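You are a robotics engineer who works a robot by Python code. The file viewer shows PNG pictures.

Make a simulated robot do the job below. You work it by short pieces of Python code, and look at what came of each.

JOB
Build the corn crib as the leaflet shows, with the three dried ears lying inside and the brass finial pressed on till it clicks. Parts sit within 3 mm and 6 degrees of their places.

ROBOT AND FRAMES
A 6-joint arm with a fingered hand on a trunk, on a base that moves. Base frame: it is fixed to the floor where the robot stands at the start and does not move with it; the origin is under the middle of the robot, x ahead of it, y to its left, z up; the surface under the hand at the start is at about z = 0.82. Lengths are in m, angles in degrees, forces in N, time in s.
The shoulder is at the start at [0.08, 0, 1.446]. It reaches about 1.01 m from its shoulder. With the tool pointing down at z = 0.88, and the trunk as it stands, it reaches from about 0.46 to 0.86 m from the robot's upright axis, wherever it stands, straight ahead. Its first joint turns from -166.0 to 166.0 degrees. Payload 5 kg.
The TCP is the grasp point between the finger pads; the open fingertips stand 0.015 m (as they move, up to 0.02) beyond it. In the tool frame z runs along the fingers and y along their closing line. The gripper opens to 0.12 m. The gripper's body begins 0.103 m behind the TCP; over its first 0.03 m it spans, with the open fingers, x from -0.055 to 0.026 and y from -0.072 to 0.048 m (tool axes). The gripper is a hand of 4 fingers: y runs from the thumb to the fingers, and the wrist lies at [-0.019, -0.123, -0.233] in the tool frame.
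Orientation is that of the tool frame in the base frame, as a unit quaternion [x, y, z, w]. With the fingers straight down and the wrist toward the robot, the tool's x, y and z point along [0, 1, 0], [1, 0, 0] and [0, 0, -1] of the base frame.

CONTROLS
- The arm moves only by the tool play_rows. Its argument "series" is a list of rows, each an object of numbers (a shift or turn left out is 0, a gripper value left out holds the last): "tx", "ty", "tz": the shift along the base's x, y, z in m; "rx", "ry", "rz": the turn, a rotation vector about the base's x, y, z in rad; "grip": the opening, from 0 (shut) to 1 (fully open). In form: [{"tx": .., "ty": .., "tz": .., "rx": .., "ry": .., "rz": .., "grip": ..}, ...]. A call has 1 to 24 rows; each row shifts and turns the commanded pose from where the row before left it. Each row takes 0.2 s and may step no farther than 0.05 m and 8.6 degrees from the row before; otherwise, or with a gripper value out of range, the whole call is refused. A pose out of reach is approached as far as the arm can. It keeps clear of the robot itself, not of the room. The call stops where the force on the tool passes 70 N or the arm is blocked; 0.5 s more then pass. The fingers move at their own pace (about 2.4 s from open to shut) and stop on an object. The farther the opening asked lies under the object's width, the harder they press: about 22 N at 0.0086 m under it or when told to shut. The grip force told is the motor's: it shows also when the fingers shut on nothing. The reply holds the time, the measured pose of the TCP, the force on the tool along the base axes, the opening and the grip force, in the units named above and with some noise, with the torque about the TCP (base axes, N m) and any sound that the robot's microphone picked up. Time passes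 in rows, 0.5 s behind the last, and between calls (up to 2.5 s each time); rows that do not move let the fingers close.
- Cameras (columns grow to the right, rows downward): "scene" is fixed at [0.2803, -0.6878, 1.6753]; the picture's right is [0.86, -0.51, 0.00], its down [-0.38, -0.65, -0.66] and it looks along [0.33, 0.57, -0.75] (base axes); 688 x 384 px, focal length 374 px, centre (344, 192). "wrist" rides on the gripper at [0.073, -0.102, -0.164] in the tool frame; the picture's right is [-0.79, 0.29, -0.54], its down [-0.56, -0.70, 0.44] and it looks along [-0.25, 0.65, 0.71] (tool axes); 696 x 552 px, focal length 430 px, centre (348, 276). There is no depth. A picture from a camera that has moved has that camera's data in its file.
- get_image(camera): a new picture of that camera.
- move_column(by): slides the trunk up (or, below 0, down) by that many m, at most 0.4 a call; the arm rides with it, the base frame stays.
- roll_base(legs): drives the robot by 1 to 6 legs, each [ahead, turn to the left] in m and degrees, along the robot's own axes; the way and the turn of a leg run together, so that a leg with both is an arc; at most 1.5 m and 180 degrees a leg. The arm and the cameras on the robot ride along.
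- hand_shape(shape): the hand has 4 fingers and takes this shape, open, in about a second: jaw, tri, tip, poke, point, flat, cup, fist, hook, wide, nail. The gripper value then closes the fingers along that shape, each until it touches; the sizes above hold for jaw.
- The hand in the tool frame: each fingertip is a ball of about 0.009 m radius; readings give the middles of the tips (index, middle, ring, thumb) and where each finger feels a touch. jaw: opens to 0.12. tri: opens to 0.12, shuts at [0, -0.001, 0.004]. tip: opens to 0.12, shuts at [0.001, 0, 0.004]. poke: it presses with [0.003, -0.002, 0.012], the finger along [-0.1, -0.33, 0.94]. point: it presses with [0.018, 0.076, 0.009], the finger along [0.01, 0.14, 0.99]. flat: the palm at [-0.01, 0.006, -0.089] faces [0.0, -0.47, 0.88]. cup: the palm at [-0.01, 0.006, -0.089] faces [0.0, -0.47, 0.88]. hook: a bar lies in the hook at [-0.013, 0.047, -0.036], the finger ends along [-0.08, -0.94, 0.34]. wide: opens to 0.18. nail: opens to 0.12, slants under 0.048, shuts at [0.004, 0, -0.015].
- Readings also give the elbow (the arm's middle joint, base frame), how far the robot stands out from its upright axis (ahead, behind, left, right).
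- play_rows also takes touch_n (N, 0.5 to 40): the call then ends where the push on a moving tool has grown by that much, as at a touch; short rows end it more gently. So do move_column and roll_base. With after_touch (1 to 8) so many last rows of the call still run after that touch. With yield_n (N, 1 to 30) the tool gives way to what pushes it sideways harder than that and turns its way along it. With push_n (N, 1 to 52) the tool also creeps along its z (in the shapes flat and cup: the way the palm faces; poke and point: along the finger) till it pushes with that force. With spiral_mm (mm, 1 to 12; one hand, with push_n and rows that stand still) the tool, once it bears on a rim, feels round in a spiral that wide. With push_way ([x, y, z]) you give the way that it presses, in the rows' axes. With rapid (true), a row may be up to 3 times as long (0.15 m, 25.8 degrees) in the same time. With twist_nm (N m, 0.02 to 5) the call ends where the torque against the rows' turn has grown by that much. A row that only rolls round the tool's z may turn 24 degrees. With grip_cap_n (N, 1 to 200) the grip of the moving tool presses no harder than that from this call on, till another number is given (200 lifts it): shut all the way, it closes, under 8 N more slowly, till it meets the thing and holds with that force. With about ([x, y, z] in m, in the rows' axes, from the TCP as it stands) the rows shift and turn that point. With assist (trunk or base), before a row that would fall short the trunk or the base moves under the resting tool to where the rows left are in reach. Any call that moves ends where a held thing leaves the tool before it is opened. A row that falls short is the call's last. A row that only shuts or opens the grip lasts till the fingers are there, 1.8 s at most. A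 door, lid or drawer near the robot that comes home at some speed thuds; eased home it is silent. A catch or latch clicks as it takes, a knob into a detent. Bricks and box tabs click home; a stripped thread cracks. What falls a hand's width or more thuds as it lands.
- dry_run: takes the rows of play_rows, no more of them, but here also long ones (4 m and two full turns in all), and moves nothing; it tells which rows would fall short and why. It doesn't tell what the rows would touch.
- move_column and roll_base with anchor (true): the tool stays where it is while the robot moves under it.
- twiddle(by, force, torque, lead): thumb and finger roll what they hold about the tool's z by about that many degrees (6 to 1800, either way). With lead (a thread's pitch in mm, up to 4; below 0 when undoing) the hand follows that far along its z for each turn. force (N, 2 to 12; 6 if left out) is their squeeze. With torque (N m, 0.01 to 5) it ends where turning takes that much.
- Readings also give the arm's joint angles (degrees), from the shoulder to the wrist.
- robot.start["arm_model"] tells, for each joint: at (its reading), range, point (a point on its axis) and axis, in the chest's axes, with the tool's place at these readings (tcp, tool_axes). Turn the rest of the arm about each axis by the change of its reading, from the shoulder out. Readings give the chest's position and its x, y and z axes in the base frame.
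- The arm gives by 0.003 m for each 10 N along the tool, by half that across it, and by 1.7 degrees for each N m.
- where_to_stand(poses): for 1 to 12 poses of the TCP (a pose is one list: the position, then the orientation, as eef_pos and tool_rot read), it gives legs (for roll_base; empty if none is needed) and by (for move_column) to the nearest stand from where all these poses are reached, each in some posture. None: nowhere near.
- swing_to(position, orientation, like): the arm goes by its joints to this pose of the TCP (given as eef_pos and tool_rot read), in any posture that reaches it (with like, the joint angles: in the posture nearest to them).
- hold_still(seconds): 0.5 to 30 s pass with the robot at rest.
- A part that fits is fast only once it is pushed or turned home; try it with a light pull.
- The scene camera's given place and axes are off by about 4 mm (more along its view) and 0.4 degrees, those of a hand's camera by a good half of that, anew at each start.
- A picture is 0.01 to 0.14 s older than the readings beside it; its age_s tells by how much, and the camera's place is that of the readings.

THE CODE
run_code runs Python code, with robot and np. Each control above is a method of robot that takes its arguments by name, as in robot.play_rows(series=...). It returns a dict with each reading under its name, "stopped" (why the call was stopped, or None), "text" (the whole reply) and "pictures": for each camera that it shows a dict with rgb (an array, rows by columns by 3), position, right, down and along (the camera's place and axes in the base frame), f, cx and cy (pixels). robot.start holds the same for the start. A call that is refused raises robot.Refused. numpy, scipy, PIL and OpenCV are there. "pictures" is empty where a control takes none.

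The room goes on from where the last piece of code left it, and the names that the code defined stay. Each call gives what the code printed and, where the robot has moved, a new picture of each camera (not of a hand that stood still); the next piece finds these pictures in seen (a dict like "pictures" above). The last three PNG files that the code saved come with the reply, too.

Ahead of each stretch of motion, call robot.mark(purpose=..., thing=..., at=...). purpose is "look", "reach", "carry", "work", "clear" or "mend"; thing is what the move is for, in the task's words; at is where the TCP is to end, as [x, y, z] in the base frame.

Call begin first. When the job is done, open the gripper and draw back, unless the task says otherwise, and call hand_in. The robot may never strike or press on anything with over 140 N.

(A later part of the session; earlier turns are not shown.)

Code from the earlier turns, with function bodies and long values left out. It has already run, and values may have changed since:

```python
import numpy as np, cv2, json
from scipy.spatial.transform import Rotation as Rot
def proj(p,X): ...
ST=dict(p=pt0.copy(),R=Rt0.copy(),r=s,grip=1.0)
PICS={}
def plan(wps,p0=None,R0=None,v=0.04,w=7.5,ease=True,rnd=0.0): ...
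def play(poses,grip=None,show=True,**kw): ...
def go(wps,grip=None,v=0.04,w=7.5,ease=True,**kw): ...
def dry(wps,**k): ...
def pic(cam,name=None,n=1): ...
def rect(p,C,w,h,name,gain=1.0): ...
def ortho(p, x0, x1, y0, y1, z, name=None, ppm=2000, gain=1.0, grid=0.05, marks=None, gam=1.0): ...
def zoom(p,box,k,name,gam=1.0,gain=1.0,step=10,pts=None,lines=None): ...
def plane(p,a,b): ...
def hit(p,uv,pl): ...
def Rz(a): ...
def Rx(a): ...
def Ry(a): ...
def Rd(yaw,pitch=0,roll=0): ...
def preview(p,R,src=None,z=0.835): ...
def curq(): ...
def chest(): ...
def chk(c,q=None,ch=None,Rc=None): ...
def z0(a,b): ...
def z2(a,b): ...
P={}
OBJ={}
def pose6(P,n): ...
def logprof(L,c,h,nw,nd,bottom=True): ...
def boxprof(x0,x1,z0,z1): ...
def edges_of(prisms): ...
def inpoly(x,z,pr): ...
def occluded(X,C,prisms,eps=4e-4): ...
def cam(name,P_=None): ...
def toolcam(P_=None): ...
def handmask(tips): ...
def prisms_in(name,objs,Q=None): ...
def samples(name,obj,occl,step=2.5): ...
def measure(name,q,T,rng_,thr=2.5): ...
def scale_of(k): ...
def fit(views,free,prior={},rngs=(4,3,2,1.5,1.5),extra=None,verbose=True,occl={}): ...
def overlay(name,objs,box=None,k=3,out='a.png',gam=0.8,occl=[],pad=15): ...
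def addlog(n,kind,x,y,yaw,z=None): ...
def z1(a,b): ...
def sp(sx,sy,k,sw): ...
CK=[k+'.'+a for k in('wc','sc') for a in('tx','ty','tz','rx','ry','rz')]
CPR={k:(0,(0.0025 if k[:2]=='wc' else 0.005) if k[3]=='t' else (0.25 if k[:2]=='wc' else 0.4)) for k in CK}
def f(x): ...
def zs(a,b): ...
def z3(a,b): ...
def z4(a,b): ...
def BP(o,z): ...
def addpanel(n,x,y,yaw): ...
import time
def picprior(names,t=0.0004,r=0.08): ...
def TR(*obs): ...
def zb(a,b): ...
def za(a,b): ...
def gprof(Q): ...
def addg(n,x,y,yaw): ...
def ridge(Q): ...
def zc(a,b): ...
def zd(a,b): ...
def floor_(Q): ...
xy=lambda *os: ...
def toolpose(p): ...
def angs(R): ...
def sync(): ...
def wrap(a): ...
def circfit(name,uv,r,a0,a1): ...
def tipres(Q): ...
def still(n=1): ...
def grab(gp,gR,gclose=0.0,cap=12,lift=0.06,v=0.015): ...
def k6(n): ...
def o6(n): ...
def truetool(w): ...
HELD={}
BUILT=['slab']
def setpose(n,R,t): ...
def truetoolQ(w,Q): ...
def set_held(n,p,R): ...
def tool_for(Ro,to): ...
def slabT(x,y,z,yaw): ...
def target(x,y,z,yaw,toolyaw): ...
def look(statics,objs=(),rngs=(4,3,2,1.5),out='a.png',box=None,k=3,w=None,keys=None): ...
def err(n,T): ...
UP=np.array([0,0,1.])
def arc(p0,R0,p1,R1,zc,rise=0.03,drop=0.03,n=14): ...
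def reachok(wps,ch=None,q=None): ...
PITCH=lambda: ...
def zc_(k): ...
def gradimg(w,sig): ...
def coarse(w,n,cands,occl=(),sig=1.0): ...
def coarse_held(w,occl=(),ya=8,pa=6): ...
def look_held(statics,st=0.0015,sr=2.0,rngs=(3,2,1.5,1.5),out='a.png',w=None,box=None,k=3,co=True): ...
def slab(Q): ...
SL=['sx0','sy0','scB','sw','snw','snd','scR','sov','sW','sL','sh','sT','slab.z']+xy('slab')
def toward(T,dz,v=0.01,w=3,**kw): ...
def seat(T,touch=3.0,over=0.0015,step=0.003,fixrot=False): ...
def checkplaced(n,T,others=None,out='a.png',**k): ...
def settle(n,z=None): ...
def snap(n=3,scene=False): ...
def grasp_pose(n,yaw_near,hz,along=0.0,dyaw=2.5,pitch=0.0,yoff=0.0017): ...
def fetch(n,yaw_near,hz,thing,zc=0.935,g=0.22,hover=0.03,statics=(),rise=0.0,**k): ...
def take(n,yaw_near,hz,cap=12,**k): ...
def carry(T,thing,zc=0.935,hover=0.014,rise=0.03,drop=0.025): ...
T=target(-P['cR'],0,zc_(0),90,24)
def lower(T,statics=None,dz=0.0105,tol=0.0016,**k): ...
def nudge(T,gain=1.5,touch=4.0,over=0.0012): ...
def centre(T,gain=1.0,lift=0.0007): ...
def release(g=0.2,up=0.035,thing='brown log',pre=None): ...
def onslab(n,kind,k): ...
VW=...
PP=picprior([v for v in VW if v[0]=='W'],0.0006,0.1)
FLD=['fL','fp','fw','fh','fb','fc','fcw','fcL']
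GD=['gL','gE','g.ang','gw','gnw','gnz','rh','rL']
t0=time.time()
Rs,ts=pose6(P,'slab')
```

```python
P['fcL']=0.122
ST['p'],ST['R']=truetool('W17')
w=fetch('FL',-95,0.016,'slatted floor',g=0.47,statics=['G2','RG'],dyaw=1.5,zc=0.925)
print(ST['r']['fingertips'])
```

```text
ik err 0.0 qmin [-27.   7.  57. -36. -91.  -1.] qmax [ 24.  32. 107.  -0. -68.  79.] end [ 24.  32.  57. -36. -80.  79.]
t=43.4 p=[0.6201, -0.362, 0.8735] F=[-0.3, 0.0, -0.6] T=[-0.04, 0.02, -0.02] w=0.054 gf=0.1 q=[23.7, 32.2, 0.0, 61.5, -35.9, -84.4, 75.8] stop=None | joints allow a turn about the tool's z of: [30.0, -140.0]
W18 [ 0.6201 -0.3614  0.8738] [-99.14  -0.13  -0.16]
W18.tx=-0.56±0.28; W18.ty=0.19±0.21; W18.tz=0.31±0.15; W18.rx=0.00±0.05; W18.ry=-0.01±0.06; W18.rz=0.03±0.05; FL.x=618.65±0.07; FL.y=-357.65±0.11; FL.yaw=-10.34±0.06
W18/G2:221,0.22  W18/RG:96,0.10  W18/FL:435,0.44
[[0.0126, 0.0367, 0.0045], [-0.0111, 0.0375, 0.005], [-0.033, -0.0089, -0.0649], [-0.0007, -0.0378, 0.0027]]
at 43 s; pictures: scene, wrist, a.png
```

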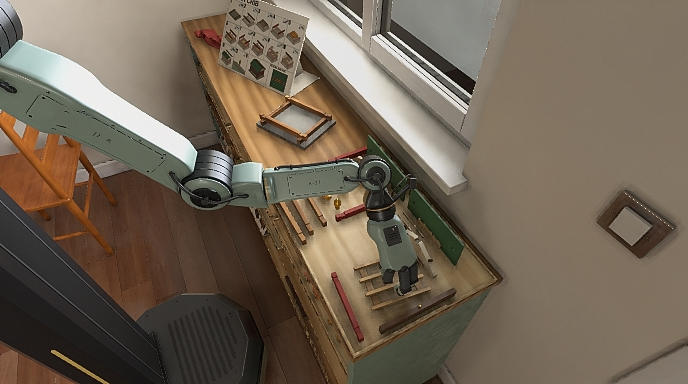

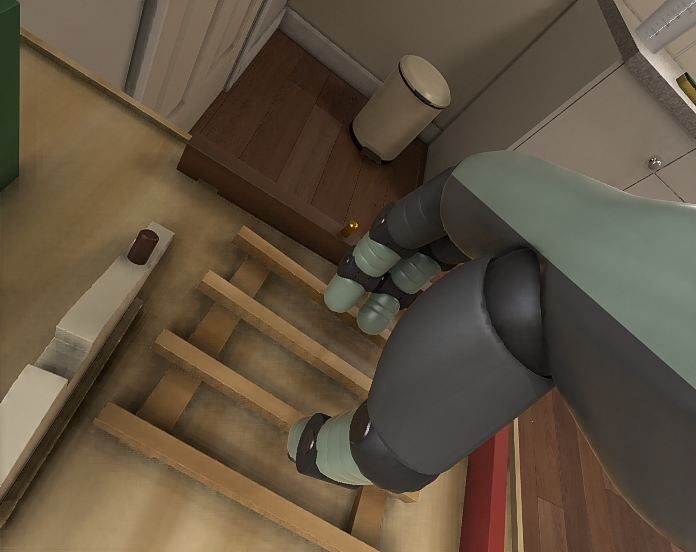

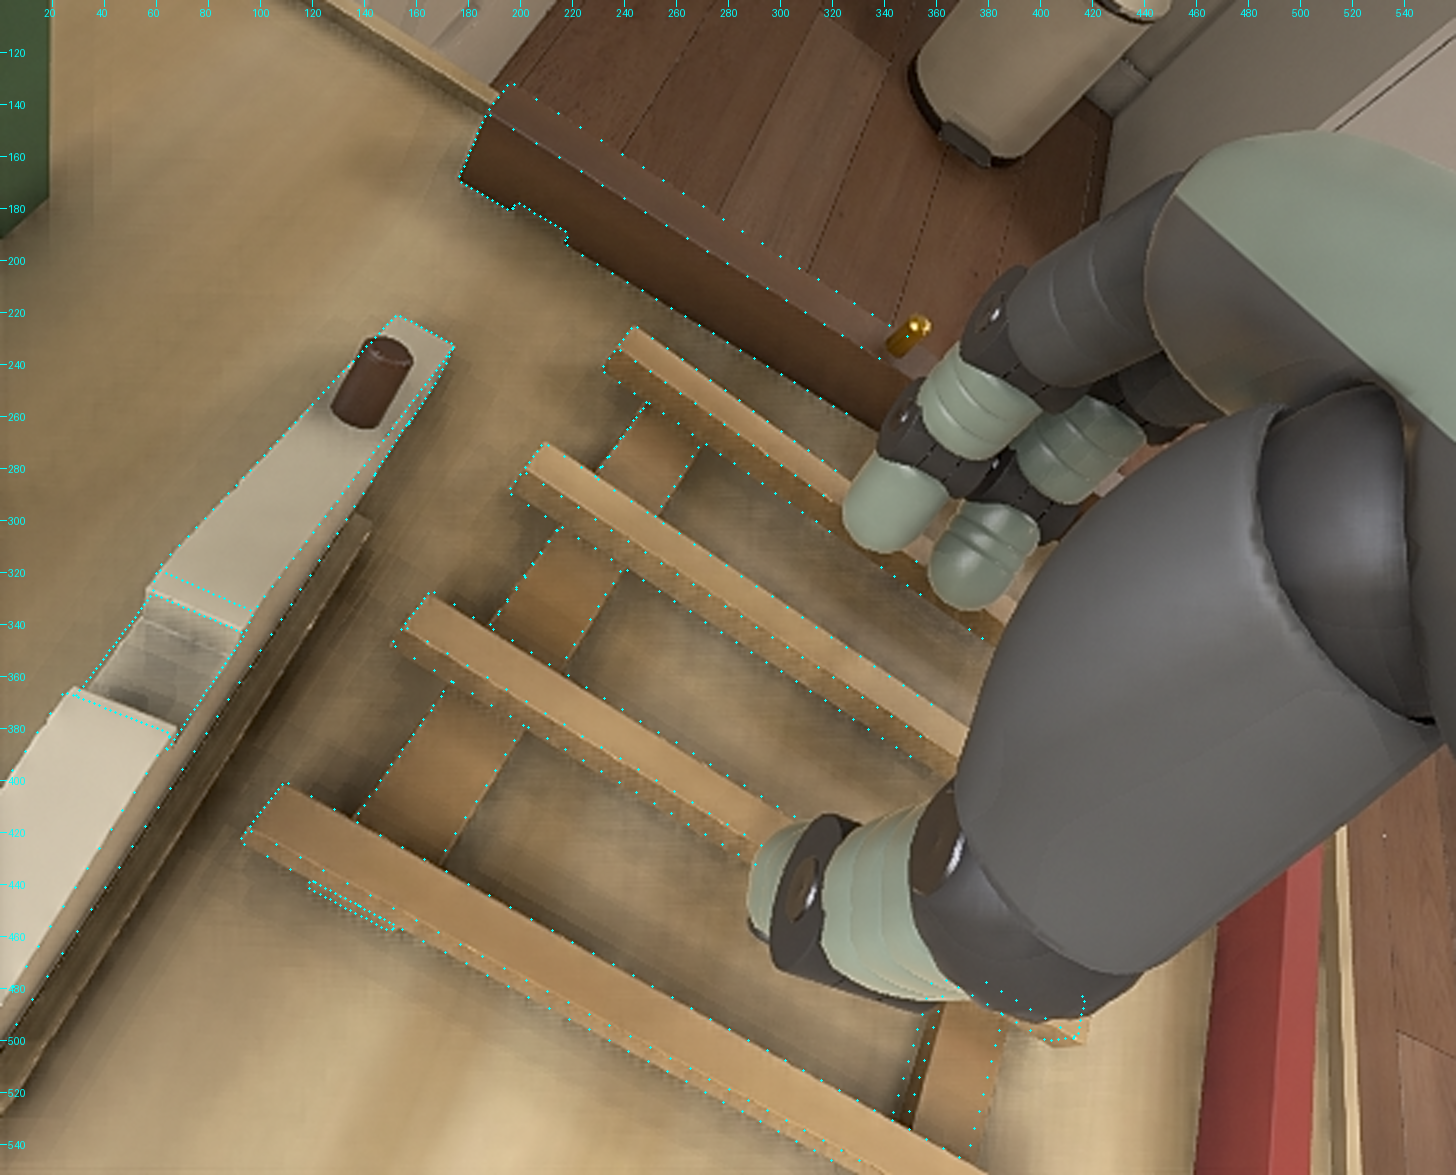

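```python
P['fL']+=0.0016;P['fc']+=0.0008;P['FL.x']-=0.0008
cv2.fillPoly(PICS['W18']['mask'],[np.array([(350,440),(440,440),(440,478),(415,492),(385,492),(350,484)])],0)
PP=picprior(['W18'],0.0006,0.1)
fit({'W18':['FL','G2','RG'],'S1':['FL','G2'],'W4':['FL','G2'],'W11':['FL','G2'],'W12':['FL','G2']},FLD+xy('FL')+['gnw','gnz','gE','g.ang']+list(PP),PP,rngs=(3,2,1.5))
ST['p'],ST['R']=truetool('W18')
overlay('W18',['FL','G2'],box=(0,200,450,552),k=3,out='b.png')
w=take('FL',-95,0.016,dyaw=1.5)
def fixmask(w):
    t=proj(toolcam(),np.array(PICS[w]['tips'][3]));cv2.line(PICS[w]['mask'],(int(t[0]+40),int(t[1]+15)),(400,int(t[1]+5)),0,84)
fixmask(w);look_held(['G2','RG'],w=w)
```

```text
fL=155.69±0.20; fp=37.99±0.03; fw=7.91±0.05; fh=15.44±0.08; fb=5.88±0.09; fc=57.90±0.08; fcw=15.64±0.07; fcL=121.90±0.19; FL.x=617.70±0.08; FL.y=-357.71±0.08; FL.yaw=-10.33±0.03; gnw=17.45±0.15; gnz=47.01±0.20; gE=13.63±0.09; g.ang=28.02±0.08; W18.tx=-0.71±0.23; W18.ty=-0.09±0.19; W18.tz=0.60±0.13; W18.rx=-0.02±0.04; W18.ry=0.02±0.05; W18.rz=-0.02±0.04
W18/FL:435,0.39  W18/G2:225,0.25  W18/RG:96,0.13  S1/FL:328,0.20  S1/G2:77,0.21  W4/FL:299,0.23  W4/G2:179,0.11  W11/FL:467,0.31  W11/G2:257,0.17  W12/FL:465,0.30  W12/G2:268,0.19
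t=45.8 p=[0.6159, -0.3609, 0.8458] F=[1.2, 0.8, 1.5] T=[-0.11, 0.04, -0.01] w=0.0436 gf=11.6 q=[23.9, 31.6, 0.0, 58.0, -35.8, -80.5, 77.8] stop=None | mean force: [0.08, 0.17, 2.4] ; touch: [[0.011, 0.0243, 0.0051], [-0.011, 0.0231, 0.0045], -, [-0.0001, -0.0235, 0.0031]] ; joints allow a turn about the tool's z of: [30.0, -140.0]
W19 [ 0.6161 -0.3602  0.8457] [-98.66   0.13  -0.01]
in hand [ 1.2204 -2.713  17.3851] [  1.67   0.02 179.87]
coarse (np.float64(0.0), np.float64(0.0), -0.001, 0.002) 4.93
in hand [ 0.2204 -0.713  17.3851] [  1.67   0.02 179.87]
W19.tx=-0.67±0.35; W19.ty=-0.09±0.23; W19.tz=0.40±0.31; W19.rx=-0.06±0.06; W19.ry=-0.20±0.07; W19.rz=0.01±0.06; FL.x=616.65±0.08; FL.y=-359.87±0.27; FL.z=827.91±0.33; FL.yaw=-9.85±0.06; FL.pitch=0.00±0.17; FL.roll=0.09±0.17
W19/G2:209,0.42  W19/RG:101,0.07  W19/FL:421,0.28
in hand [-0.4718 -0.1216 16.7533] [  1.24  -0.11 179.8 ]
at 46 s; pictures: scene, wrist, b.png, a.png
```

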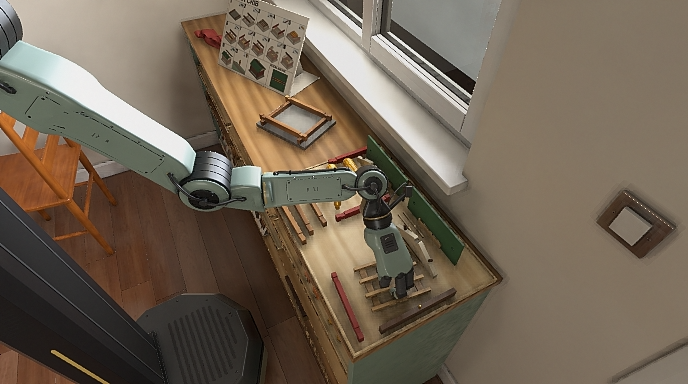

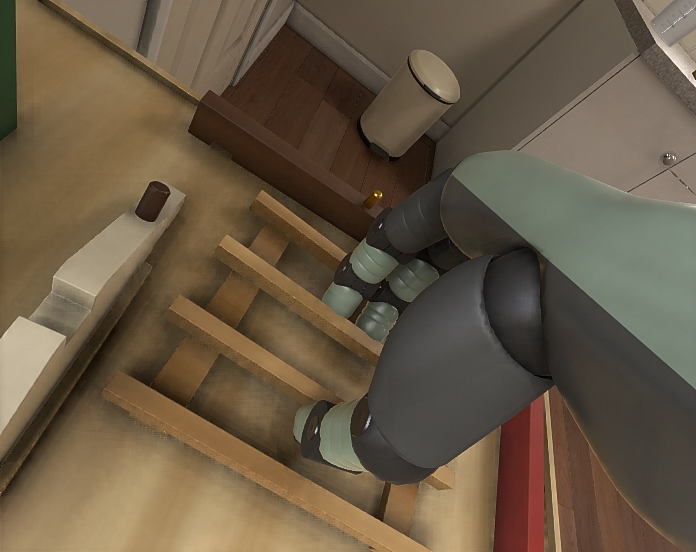

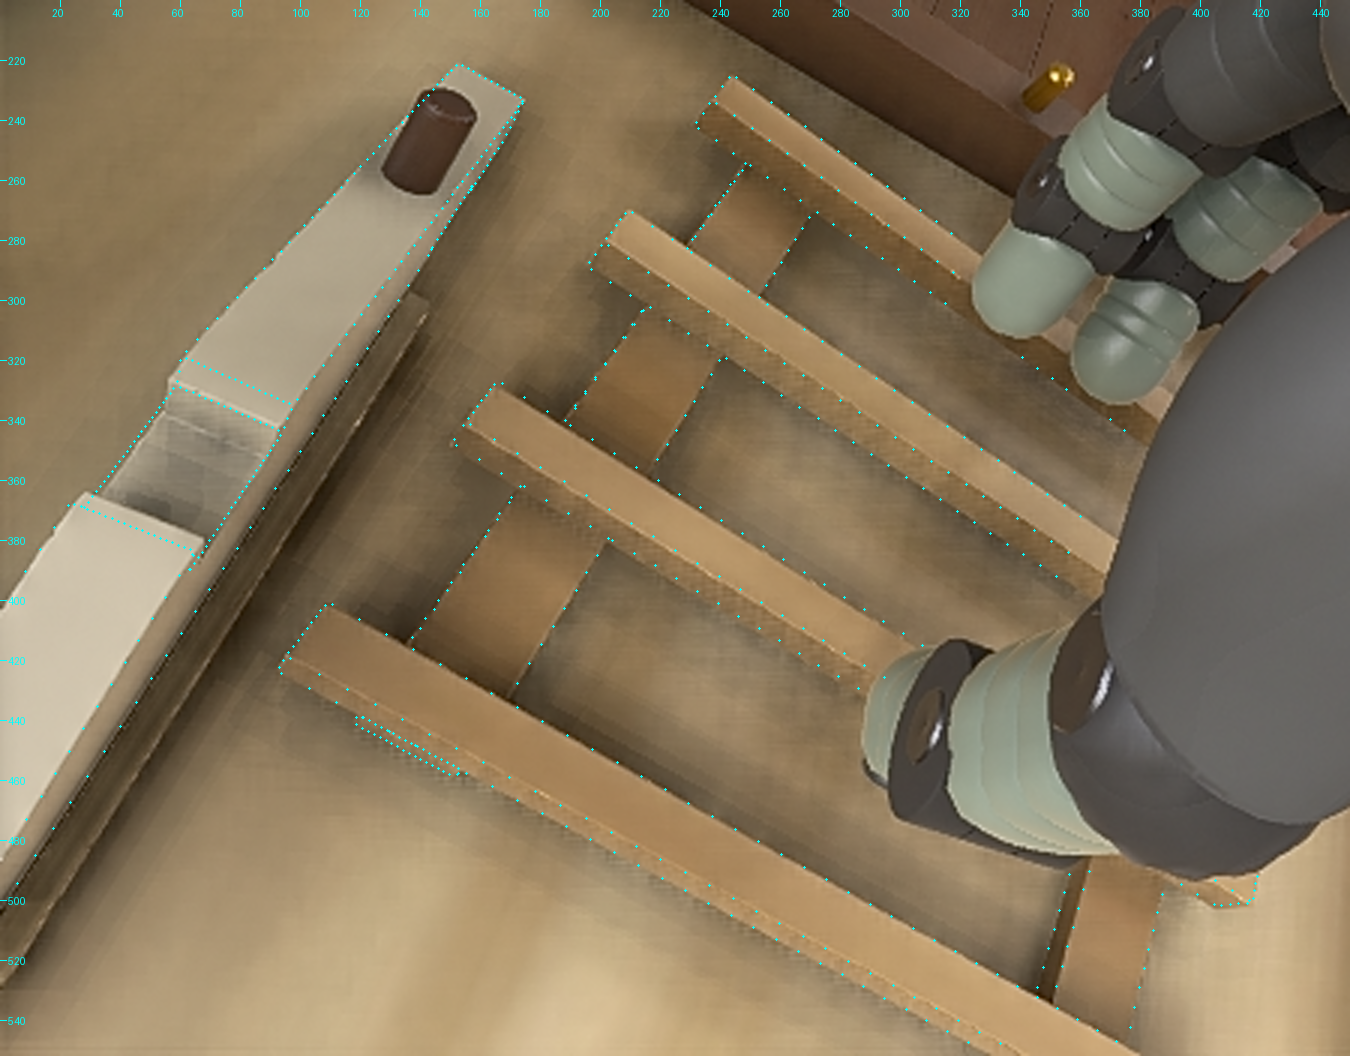

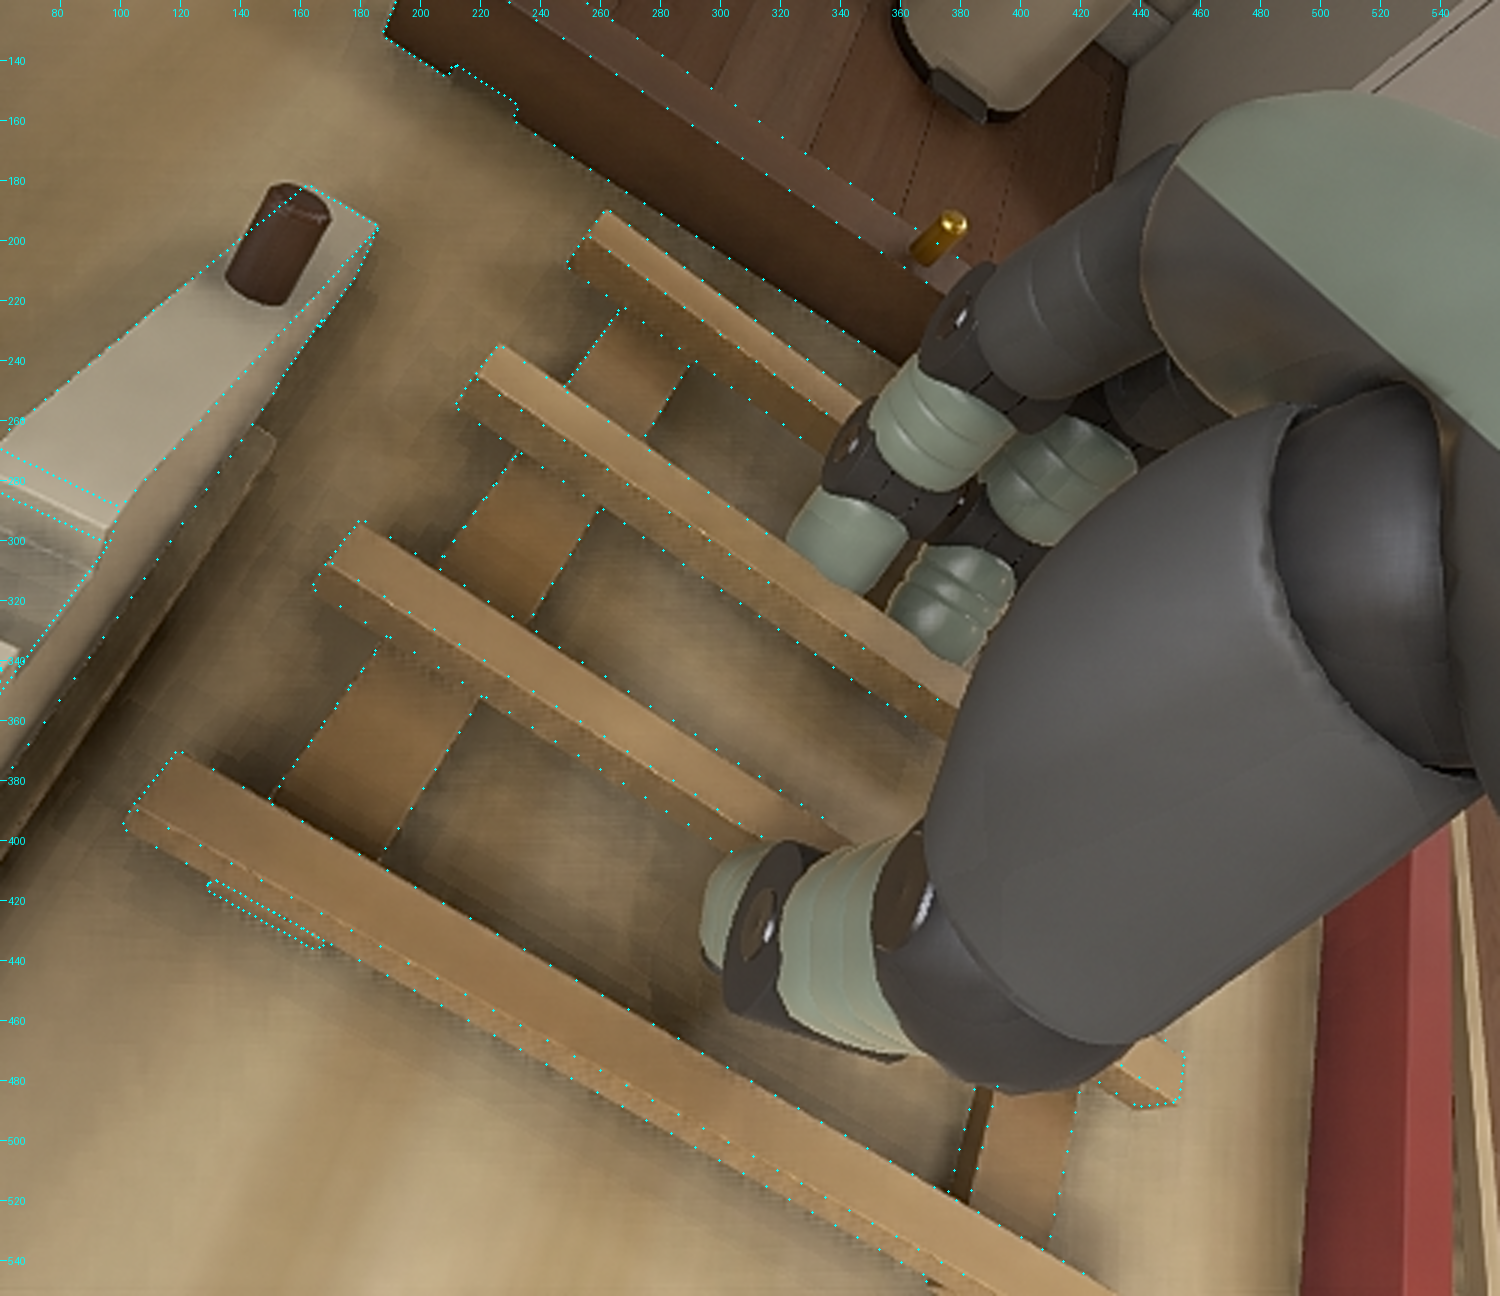

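```python
P['gnw']=0.0134
_snap=snap
def snap(n=3,scene=False):
    w=_snap(n,scene);fixmask(w);return w
T=target(0.0003,0,0,90,24)
if carry(T,'slatted floor',hover=0.037,rise=0.055,drop=0.015):
    w=look_held(BUILT,box=(0,100,560,552),k=2.7);err('FL',T)
```

```text
ik err 0.0 qmin [-27.  14.  66. -35. -93.   2.] qmax [ 24.  31. 100.  -1. -57.  72.] end [-27.  28.  66.  -1. -57.   2.]
t=50.5 p=[0.6846, 0.3308, 0.893] F=[-0.2, 0.0, 0.0] T=[-0.01, 0.03, -0.01] w=0.0437 gf=12.1 q=[-27.5, 28.0, 0.0, 72.3, -1.4, -63.6, 2.1] stop=None | touch: [[0.0108, 0.0234, 0.0047], [-0.0109, 0.0224, 0.0044], -, [0.0002, -0.024, 0.0029]] ; joints allow a turn about the tool's z of: [80.0, -70.0]
W20 [0.6845 0.3316 0.8928] [25.44  0.35 -0.08]
coarse (np.float64(-0.5), np.float64(0.0), 0, 0) 9.12
in hand [-0.4728 -0.1174 16.7533] [  0.74  -0.11 179.8 ]
W20.tx=-0.71±0.28; W20.ty=-0.54±0.19; W20.tz=-0.91±0.09; W20.rx=0.02±0.04; W20.ry=0.03±0.06; W20.rz=-0.05±0.04; FL.x=683.73±0.10; FL.y=331.76±0.06; FL.z=876.58±0.16; FL.yaw=114.82±0.05; FL.pitch=-0.37±0.15; FL.roll=0.49±0.14
W20/slab:236,0.33  W20/B4:91,0.22  W20/B5:210,0.39  W20/FL:413,0.30
in hand [-0.4937 -0.2317 16.7829] [   0.65    0.5  -179.84]
FL off target (slab axes) mm [ 0.86  2.35 38.32] deg [0.37 0.49 0.6 ]
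at 50 s; pictures: scene, wrist, a.png
```

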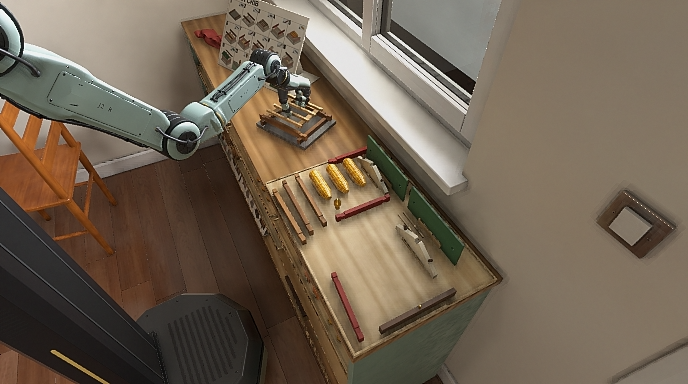

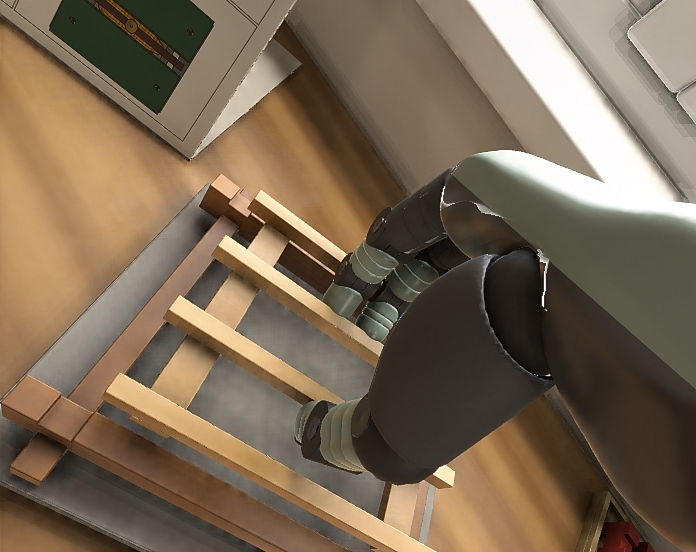

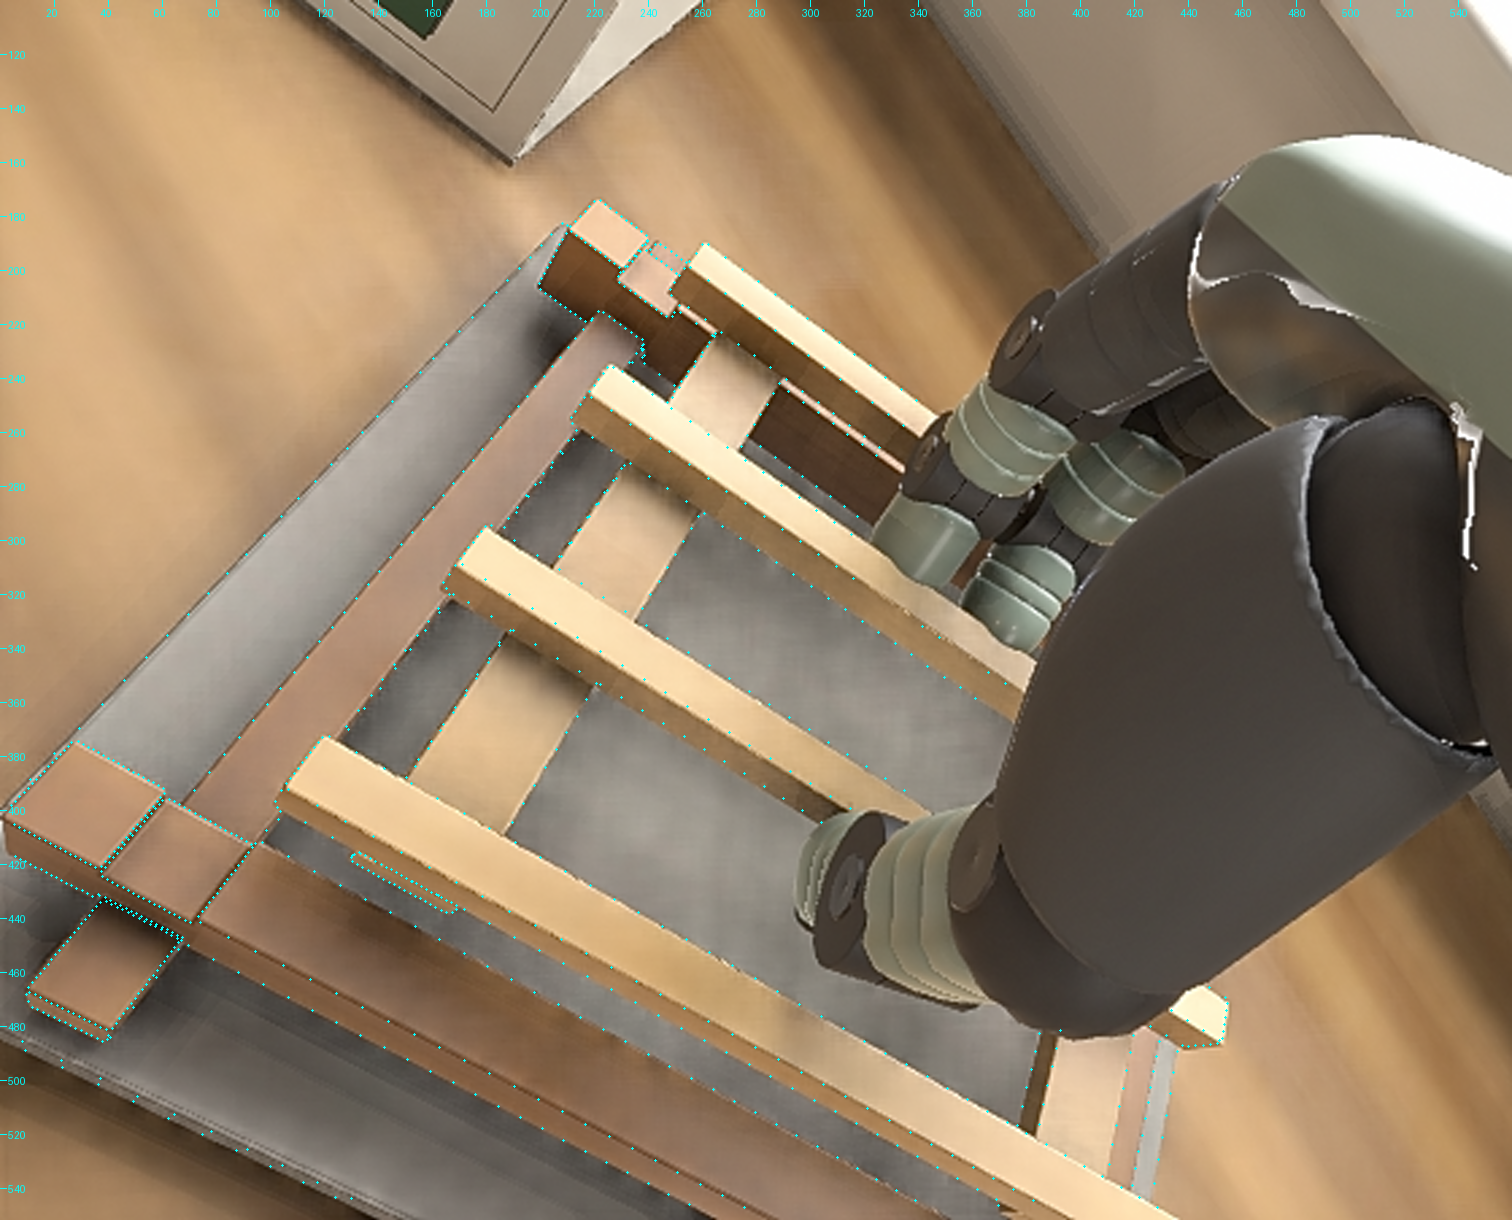

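```python
toward(T,0.0335);w=look_held(BUILT,out=None);err('FL',T)
Ro,to=pose6(P,'FL')
if np.linalg.norm((to-T[1])[:2])<0.0018:
    seat((T[0],T[1]+UP*0.0155),over=0.0,step=0.004);w=look_held(BUILT,box=(0,100,560,552),k=2.7);err('FL',T)
```

```text
t=51.0 p=[0.6844, 0.3281, 0.889] F=[-0.2, -0.2, -1.0] T=[-0.04, 0.02, -0.03] w=0.0437 gf=12.1 q=[-27.4, 27.2, 0.0, 72.5, -1.8, -62.3, 2.6] stop=None | touch: [[0.0103, 0.0239, 0.0048], [-0.0106, 0.0232, 0.0034], -, [0.0004, -0.024, 0.0032]] ; joints allow a turn about the tool's z of: [80.0, -70.0]
W21 [0.6842 0.3296 0.8897] [24.98 -0.51 -0.22]
coarse (np.float64(0.0), np.float64(0.0), 0, 0) 8.95
in hand [-0.4937 -0.2317 16.7829] [   0.65    0.5  -179.84]
W21.tx=-0.33±0.29; W21.ty=-0.18±0.19; W21.tz=0.09±0.09; W21.rx=-0.05±0.05; W21.ry=-0.08±0.07; W21.rz=0.00±0.04; FL.x=684.13±0.11; FL.y=329.38±0.06; FL.z=872.44±0.16; FL.yaw=114.34±0.05; FL.pitch=-0.22±0.15; FL.roll=-0.36±0.15
W21/slab:247,0.34  W21/B4:83,0.24  W21/B5:210,0.47  W21/FL:410,0.32
in hand [-0.5247 -0.1542 16.8596] [   0.65    0.39 -179.94]
FL off target (slab axes) mm [ 0.24  0.01 34.18] deg [ 0.22 -0.36  0.12]
t=52.4 p=[0.6841, 0.329, 0.8826] F=[-0.7, -0.2, -0.2] T=[-0.02, -0.02, 0.02] w=0.0413 gf=12.1 q=[-27.5, 27.2, 0.0, 71.4, -1.9, -61.2, 2.7] stop=stopped in row 4: the force on the tool changed by as much as was asked; the commanded pose now lies on the row's line, as far along as the tool got | touch: [[0.0123, 0.024, 0.0058], [-0.0123, 0.0229, 0.0043], -, [0.0002, -0.0239, 0.0042]] ; joints allow a turn about the tool's z of: [80.0, -70.0] ; stopped in row 4: the force on the tool changed by as much as was asked; the commanded pose now lies on the row's line, as far along as the tool got
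W22 [0.6837 0.3293 0.8824] [25.   -0.46 -0.24]
coarse (np.float64(1.0), np.float64(-1.0), 0.001, 0) 8.78
in hand [ 0.2625 -0.1671 16.8485] [   1.65   -0.61 -179.95]
W22.tx=-1.01±0.27; W22.ty=-0.84±0.16; W22.tz=0.20±0.07; W22.rx=-0.13±0.04; W22.ry=-0.09±0.06; W22.rz=0.02±0.03; FL.x=683.05±0.10; FL.y=330.15±0.06; FL.z=864.71±0.14; FL.yaw=113.34±0.05; FL.pitch=0.37±0.15; FL.roll=-0.25±0.15
W22/slab:248,0.24  W22/B4:94,0.14  W22/B5:214,0.53  W22/FL:403,0.26
in hand [-0.0907 -0.271  17.031 ] [   1.61   -0.17 -179.93]
FL off target (slab axes) mm [-0.43  1.16 26.46] deg [-0.37 -0.25 -0.88]
at 52 s; pictures: scene, wrist, a.png
```

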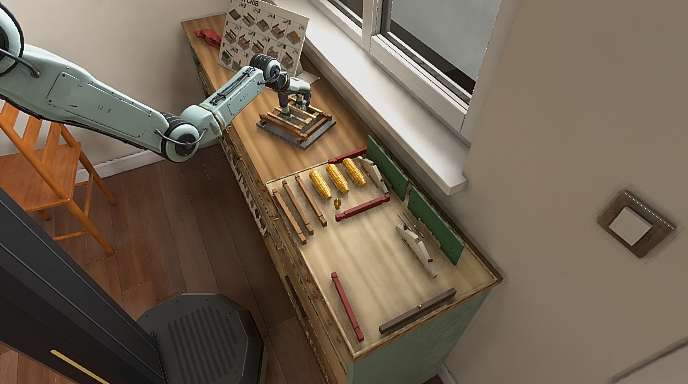

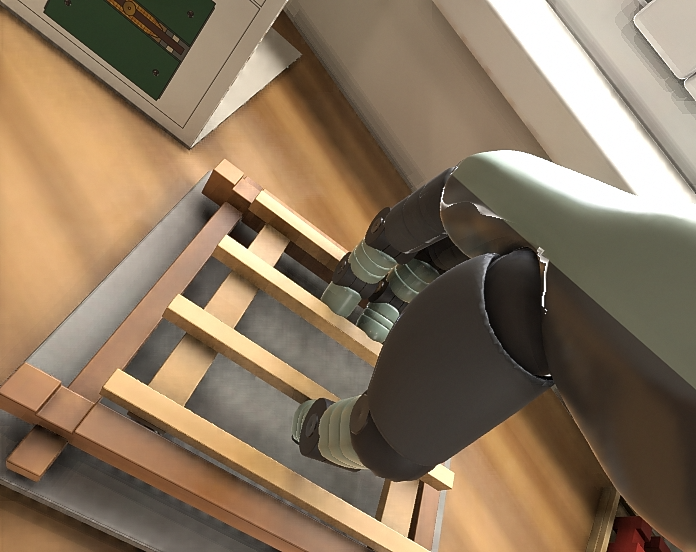

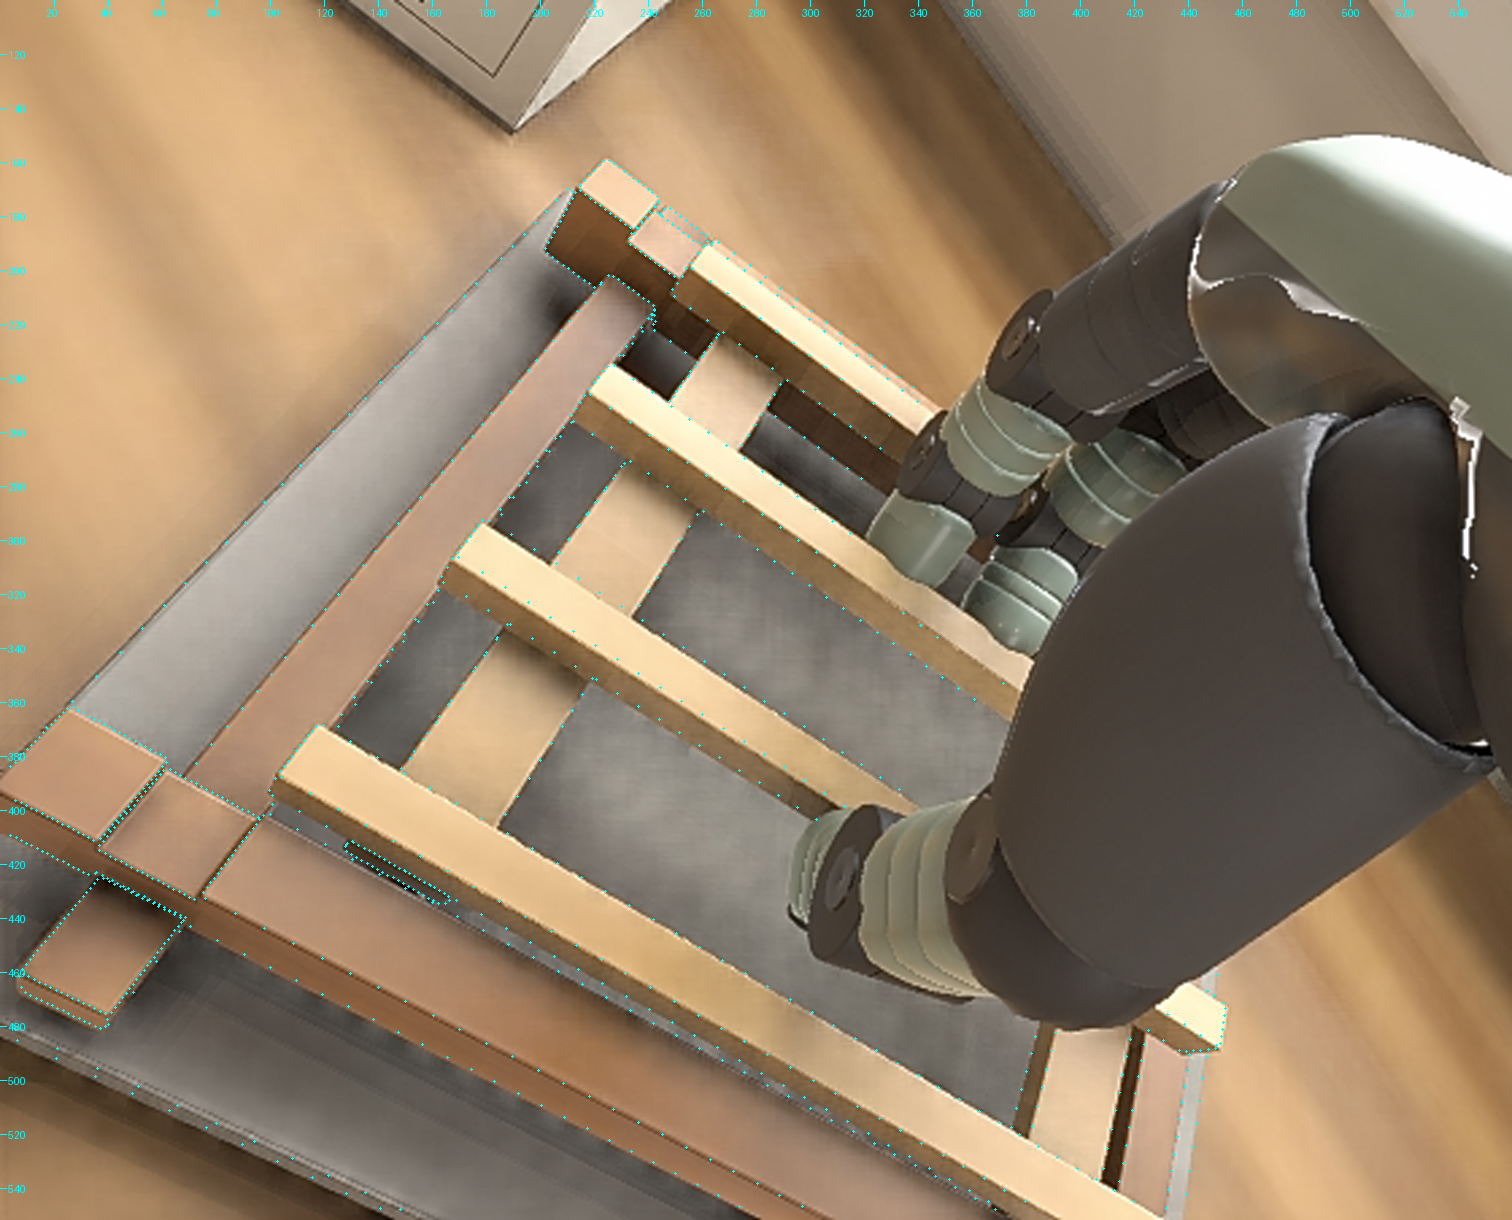

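```python
nudge((T[0],T[1]+UP*0.0155),gain=1.0,over=0.0,touch=3.0);w=look_held(BUILT,box=(0,100,560,552),k=2.7);err('FL',T)
```

```text
t=54.3 p=[0.6834, 0.3286, 0.871] F=[-0.3, -0.5, 0.3] T=[0.03, -0.03, -0.01] w=0.0412 gf=12.2 q=[-27.2, 27.1, 0.0, 69.8, -1.4, -59.5, 1.9] stop=None | touch: [[0.0124, 0.0235, 0.0041], [-0.0126, 0.0226, 0.0043], -, [0.0001, -0.0228, 0.0033]] ; joints allow a turn about the tool's z of: [80.0, -70.0]
W23 [0.683  0.329  0.8711] [25.39 -0.36 -0.09]
coarse (np.float64(-1.0), np.float64(0.0), 0, 0) 7.83
in hand [-0.0955 -0.2694 17.031 ] [   0.61   -0.17 -179.93]
W23.tx=0.24±0.24; W23.ty=-0.56±0.15; W23.tz=0.41±0.06; W23.rx=-0.15±0.04; W23.ry=-0.05±0.06; W23.rz=-0.12±0.03; FL.x=683.77±0.14; FL.y=328.48±0.06; FL.z=853.63±0.16; FL.yaw=114.67±0.06; FL.pitch=0.85±0.18; FL.roll=-0.78±0.17
W23/slab:274,0.24  W23/B4:110,0.26  W23/B5:223,0.53  W23/FL:343,0.35
in hand [-0.5959  0.133  17.352 ] [  0.75  -0.68 179.41]
FL off target (slab axes) mm [-0.46 -0.66 15.37] deg [-0.85 -0.78  0.46]
at 54 s; pictures: scene, wrist, a.png
```

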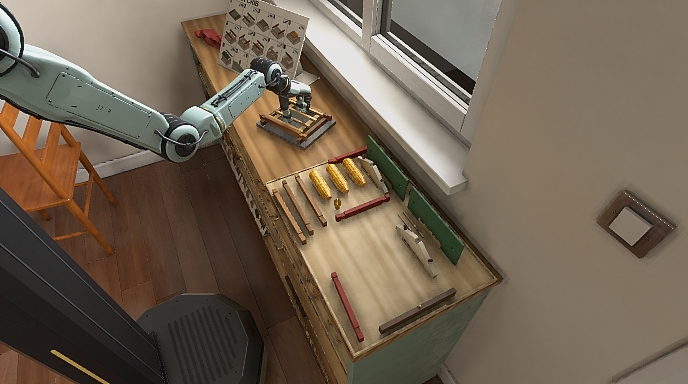

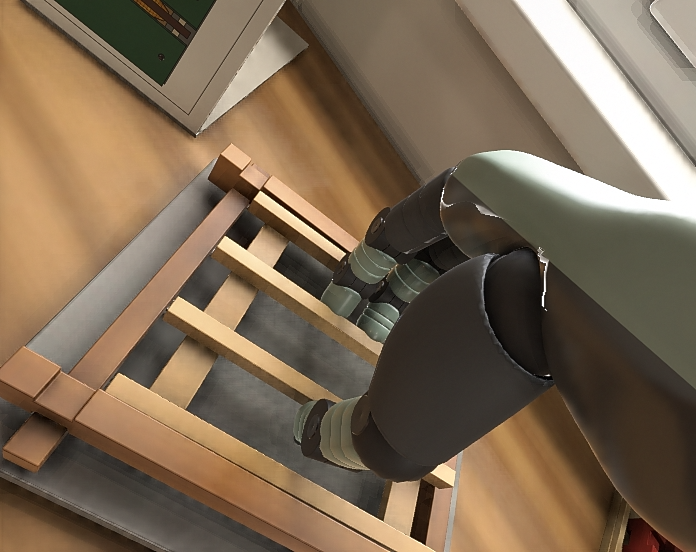

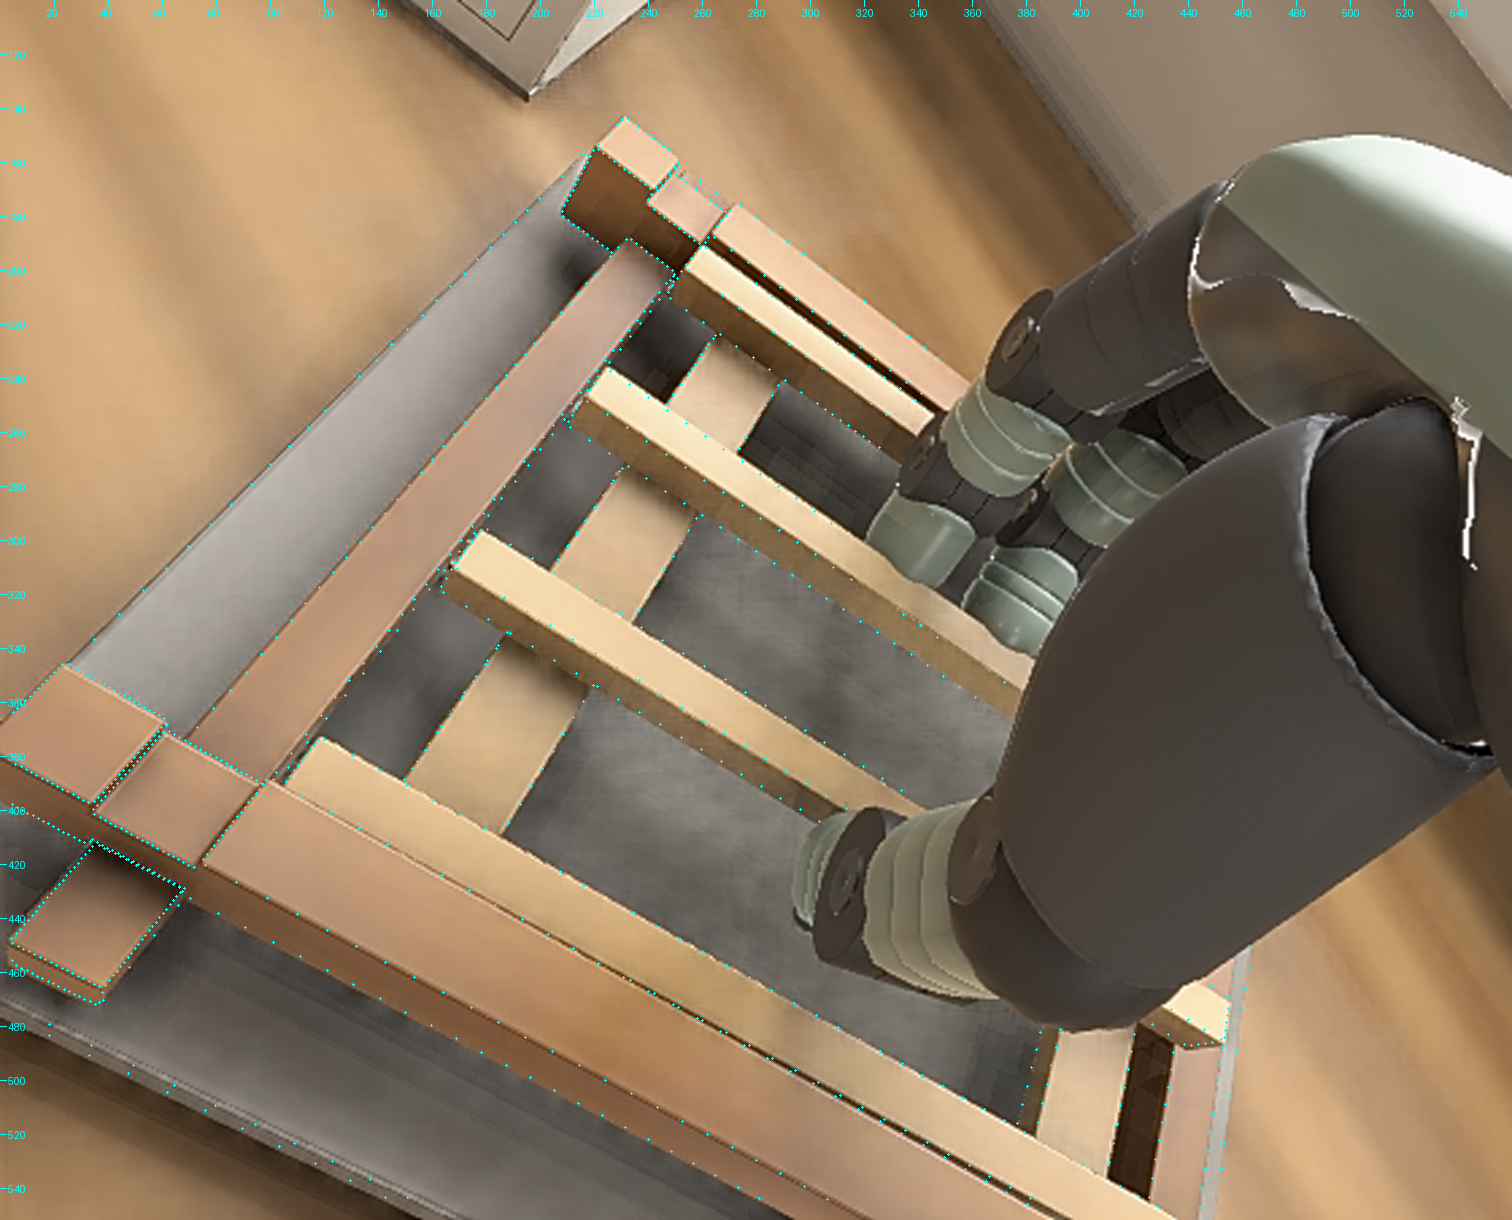

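```python
seat(T,step=0.004);w=look_held(BUILT,box=(0,100,560,552),k=2.7);err('FL',T)
```

```text
t=55.8 p=[0.6828, 0.328, 0.8551] F=[-1.5, -0.4, 1.7] T=[-0.04, 0.12, 0.0] w=0.0412 gf=12.3 q=[-27.3, 27.2, 0.0, 66.9, -1.5, -56.9, 2.1] stop=None | touch: [[0.0121, 0.0242, 0.0059], [-0.012, 0.0224, 0.0034], -, [0.0005, -0.0224, 0.0035]] ; joints allow a turn about the tool's z of: [70.0, -60.0]
W24 [0.6832 0.3288 0.8552] [25.39 -0.28 -0.26]
coarse (np.float64(0.5), np.float64(0.0), 0, 0) 7.08
in hand [-0.597   0.1278 17.352 ] [  1.25  -0.68 179.41]
W24.tx=-0.25±0.21; W24.ty=-0.99±0.12; W24.tz=-0.50±0.06; W24.rx=-0.05±0.04; W24.ry=-0.16±0.05; W24.rz=-0.04±0.03; FL.x=683.13±0.15; FL.y=329.41±0.06; FL.z=838.16±0.17; FL.yaw=114.66±0.08; FL.pitch=0.52±0.18; FL.roll=-0.34±0.16
W24/slab:299,0.23  W24/B4:109,0.26  W24/B5:236,0.56  W24/FL:291,0.33
in hand [-0.55    0.1919 17.3421] [  0.79  -0.34 179.8 ]
FL off target (slab axes) mm [-0.66  0.45 -0.1 ] deg [-0.52 -0.34  0.45]
at 56 s; pictures: scene, wrist, a.png
```

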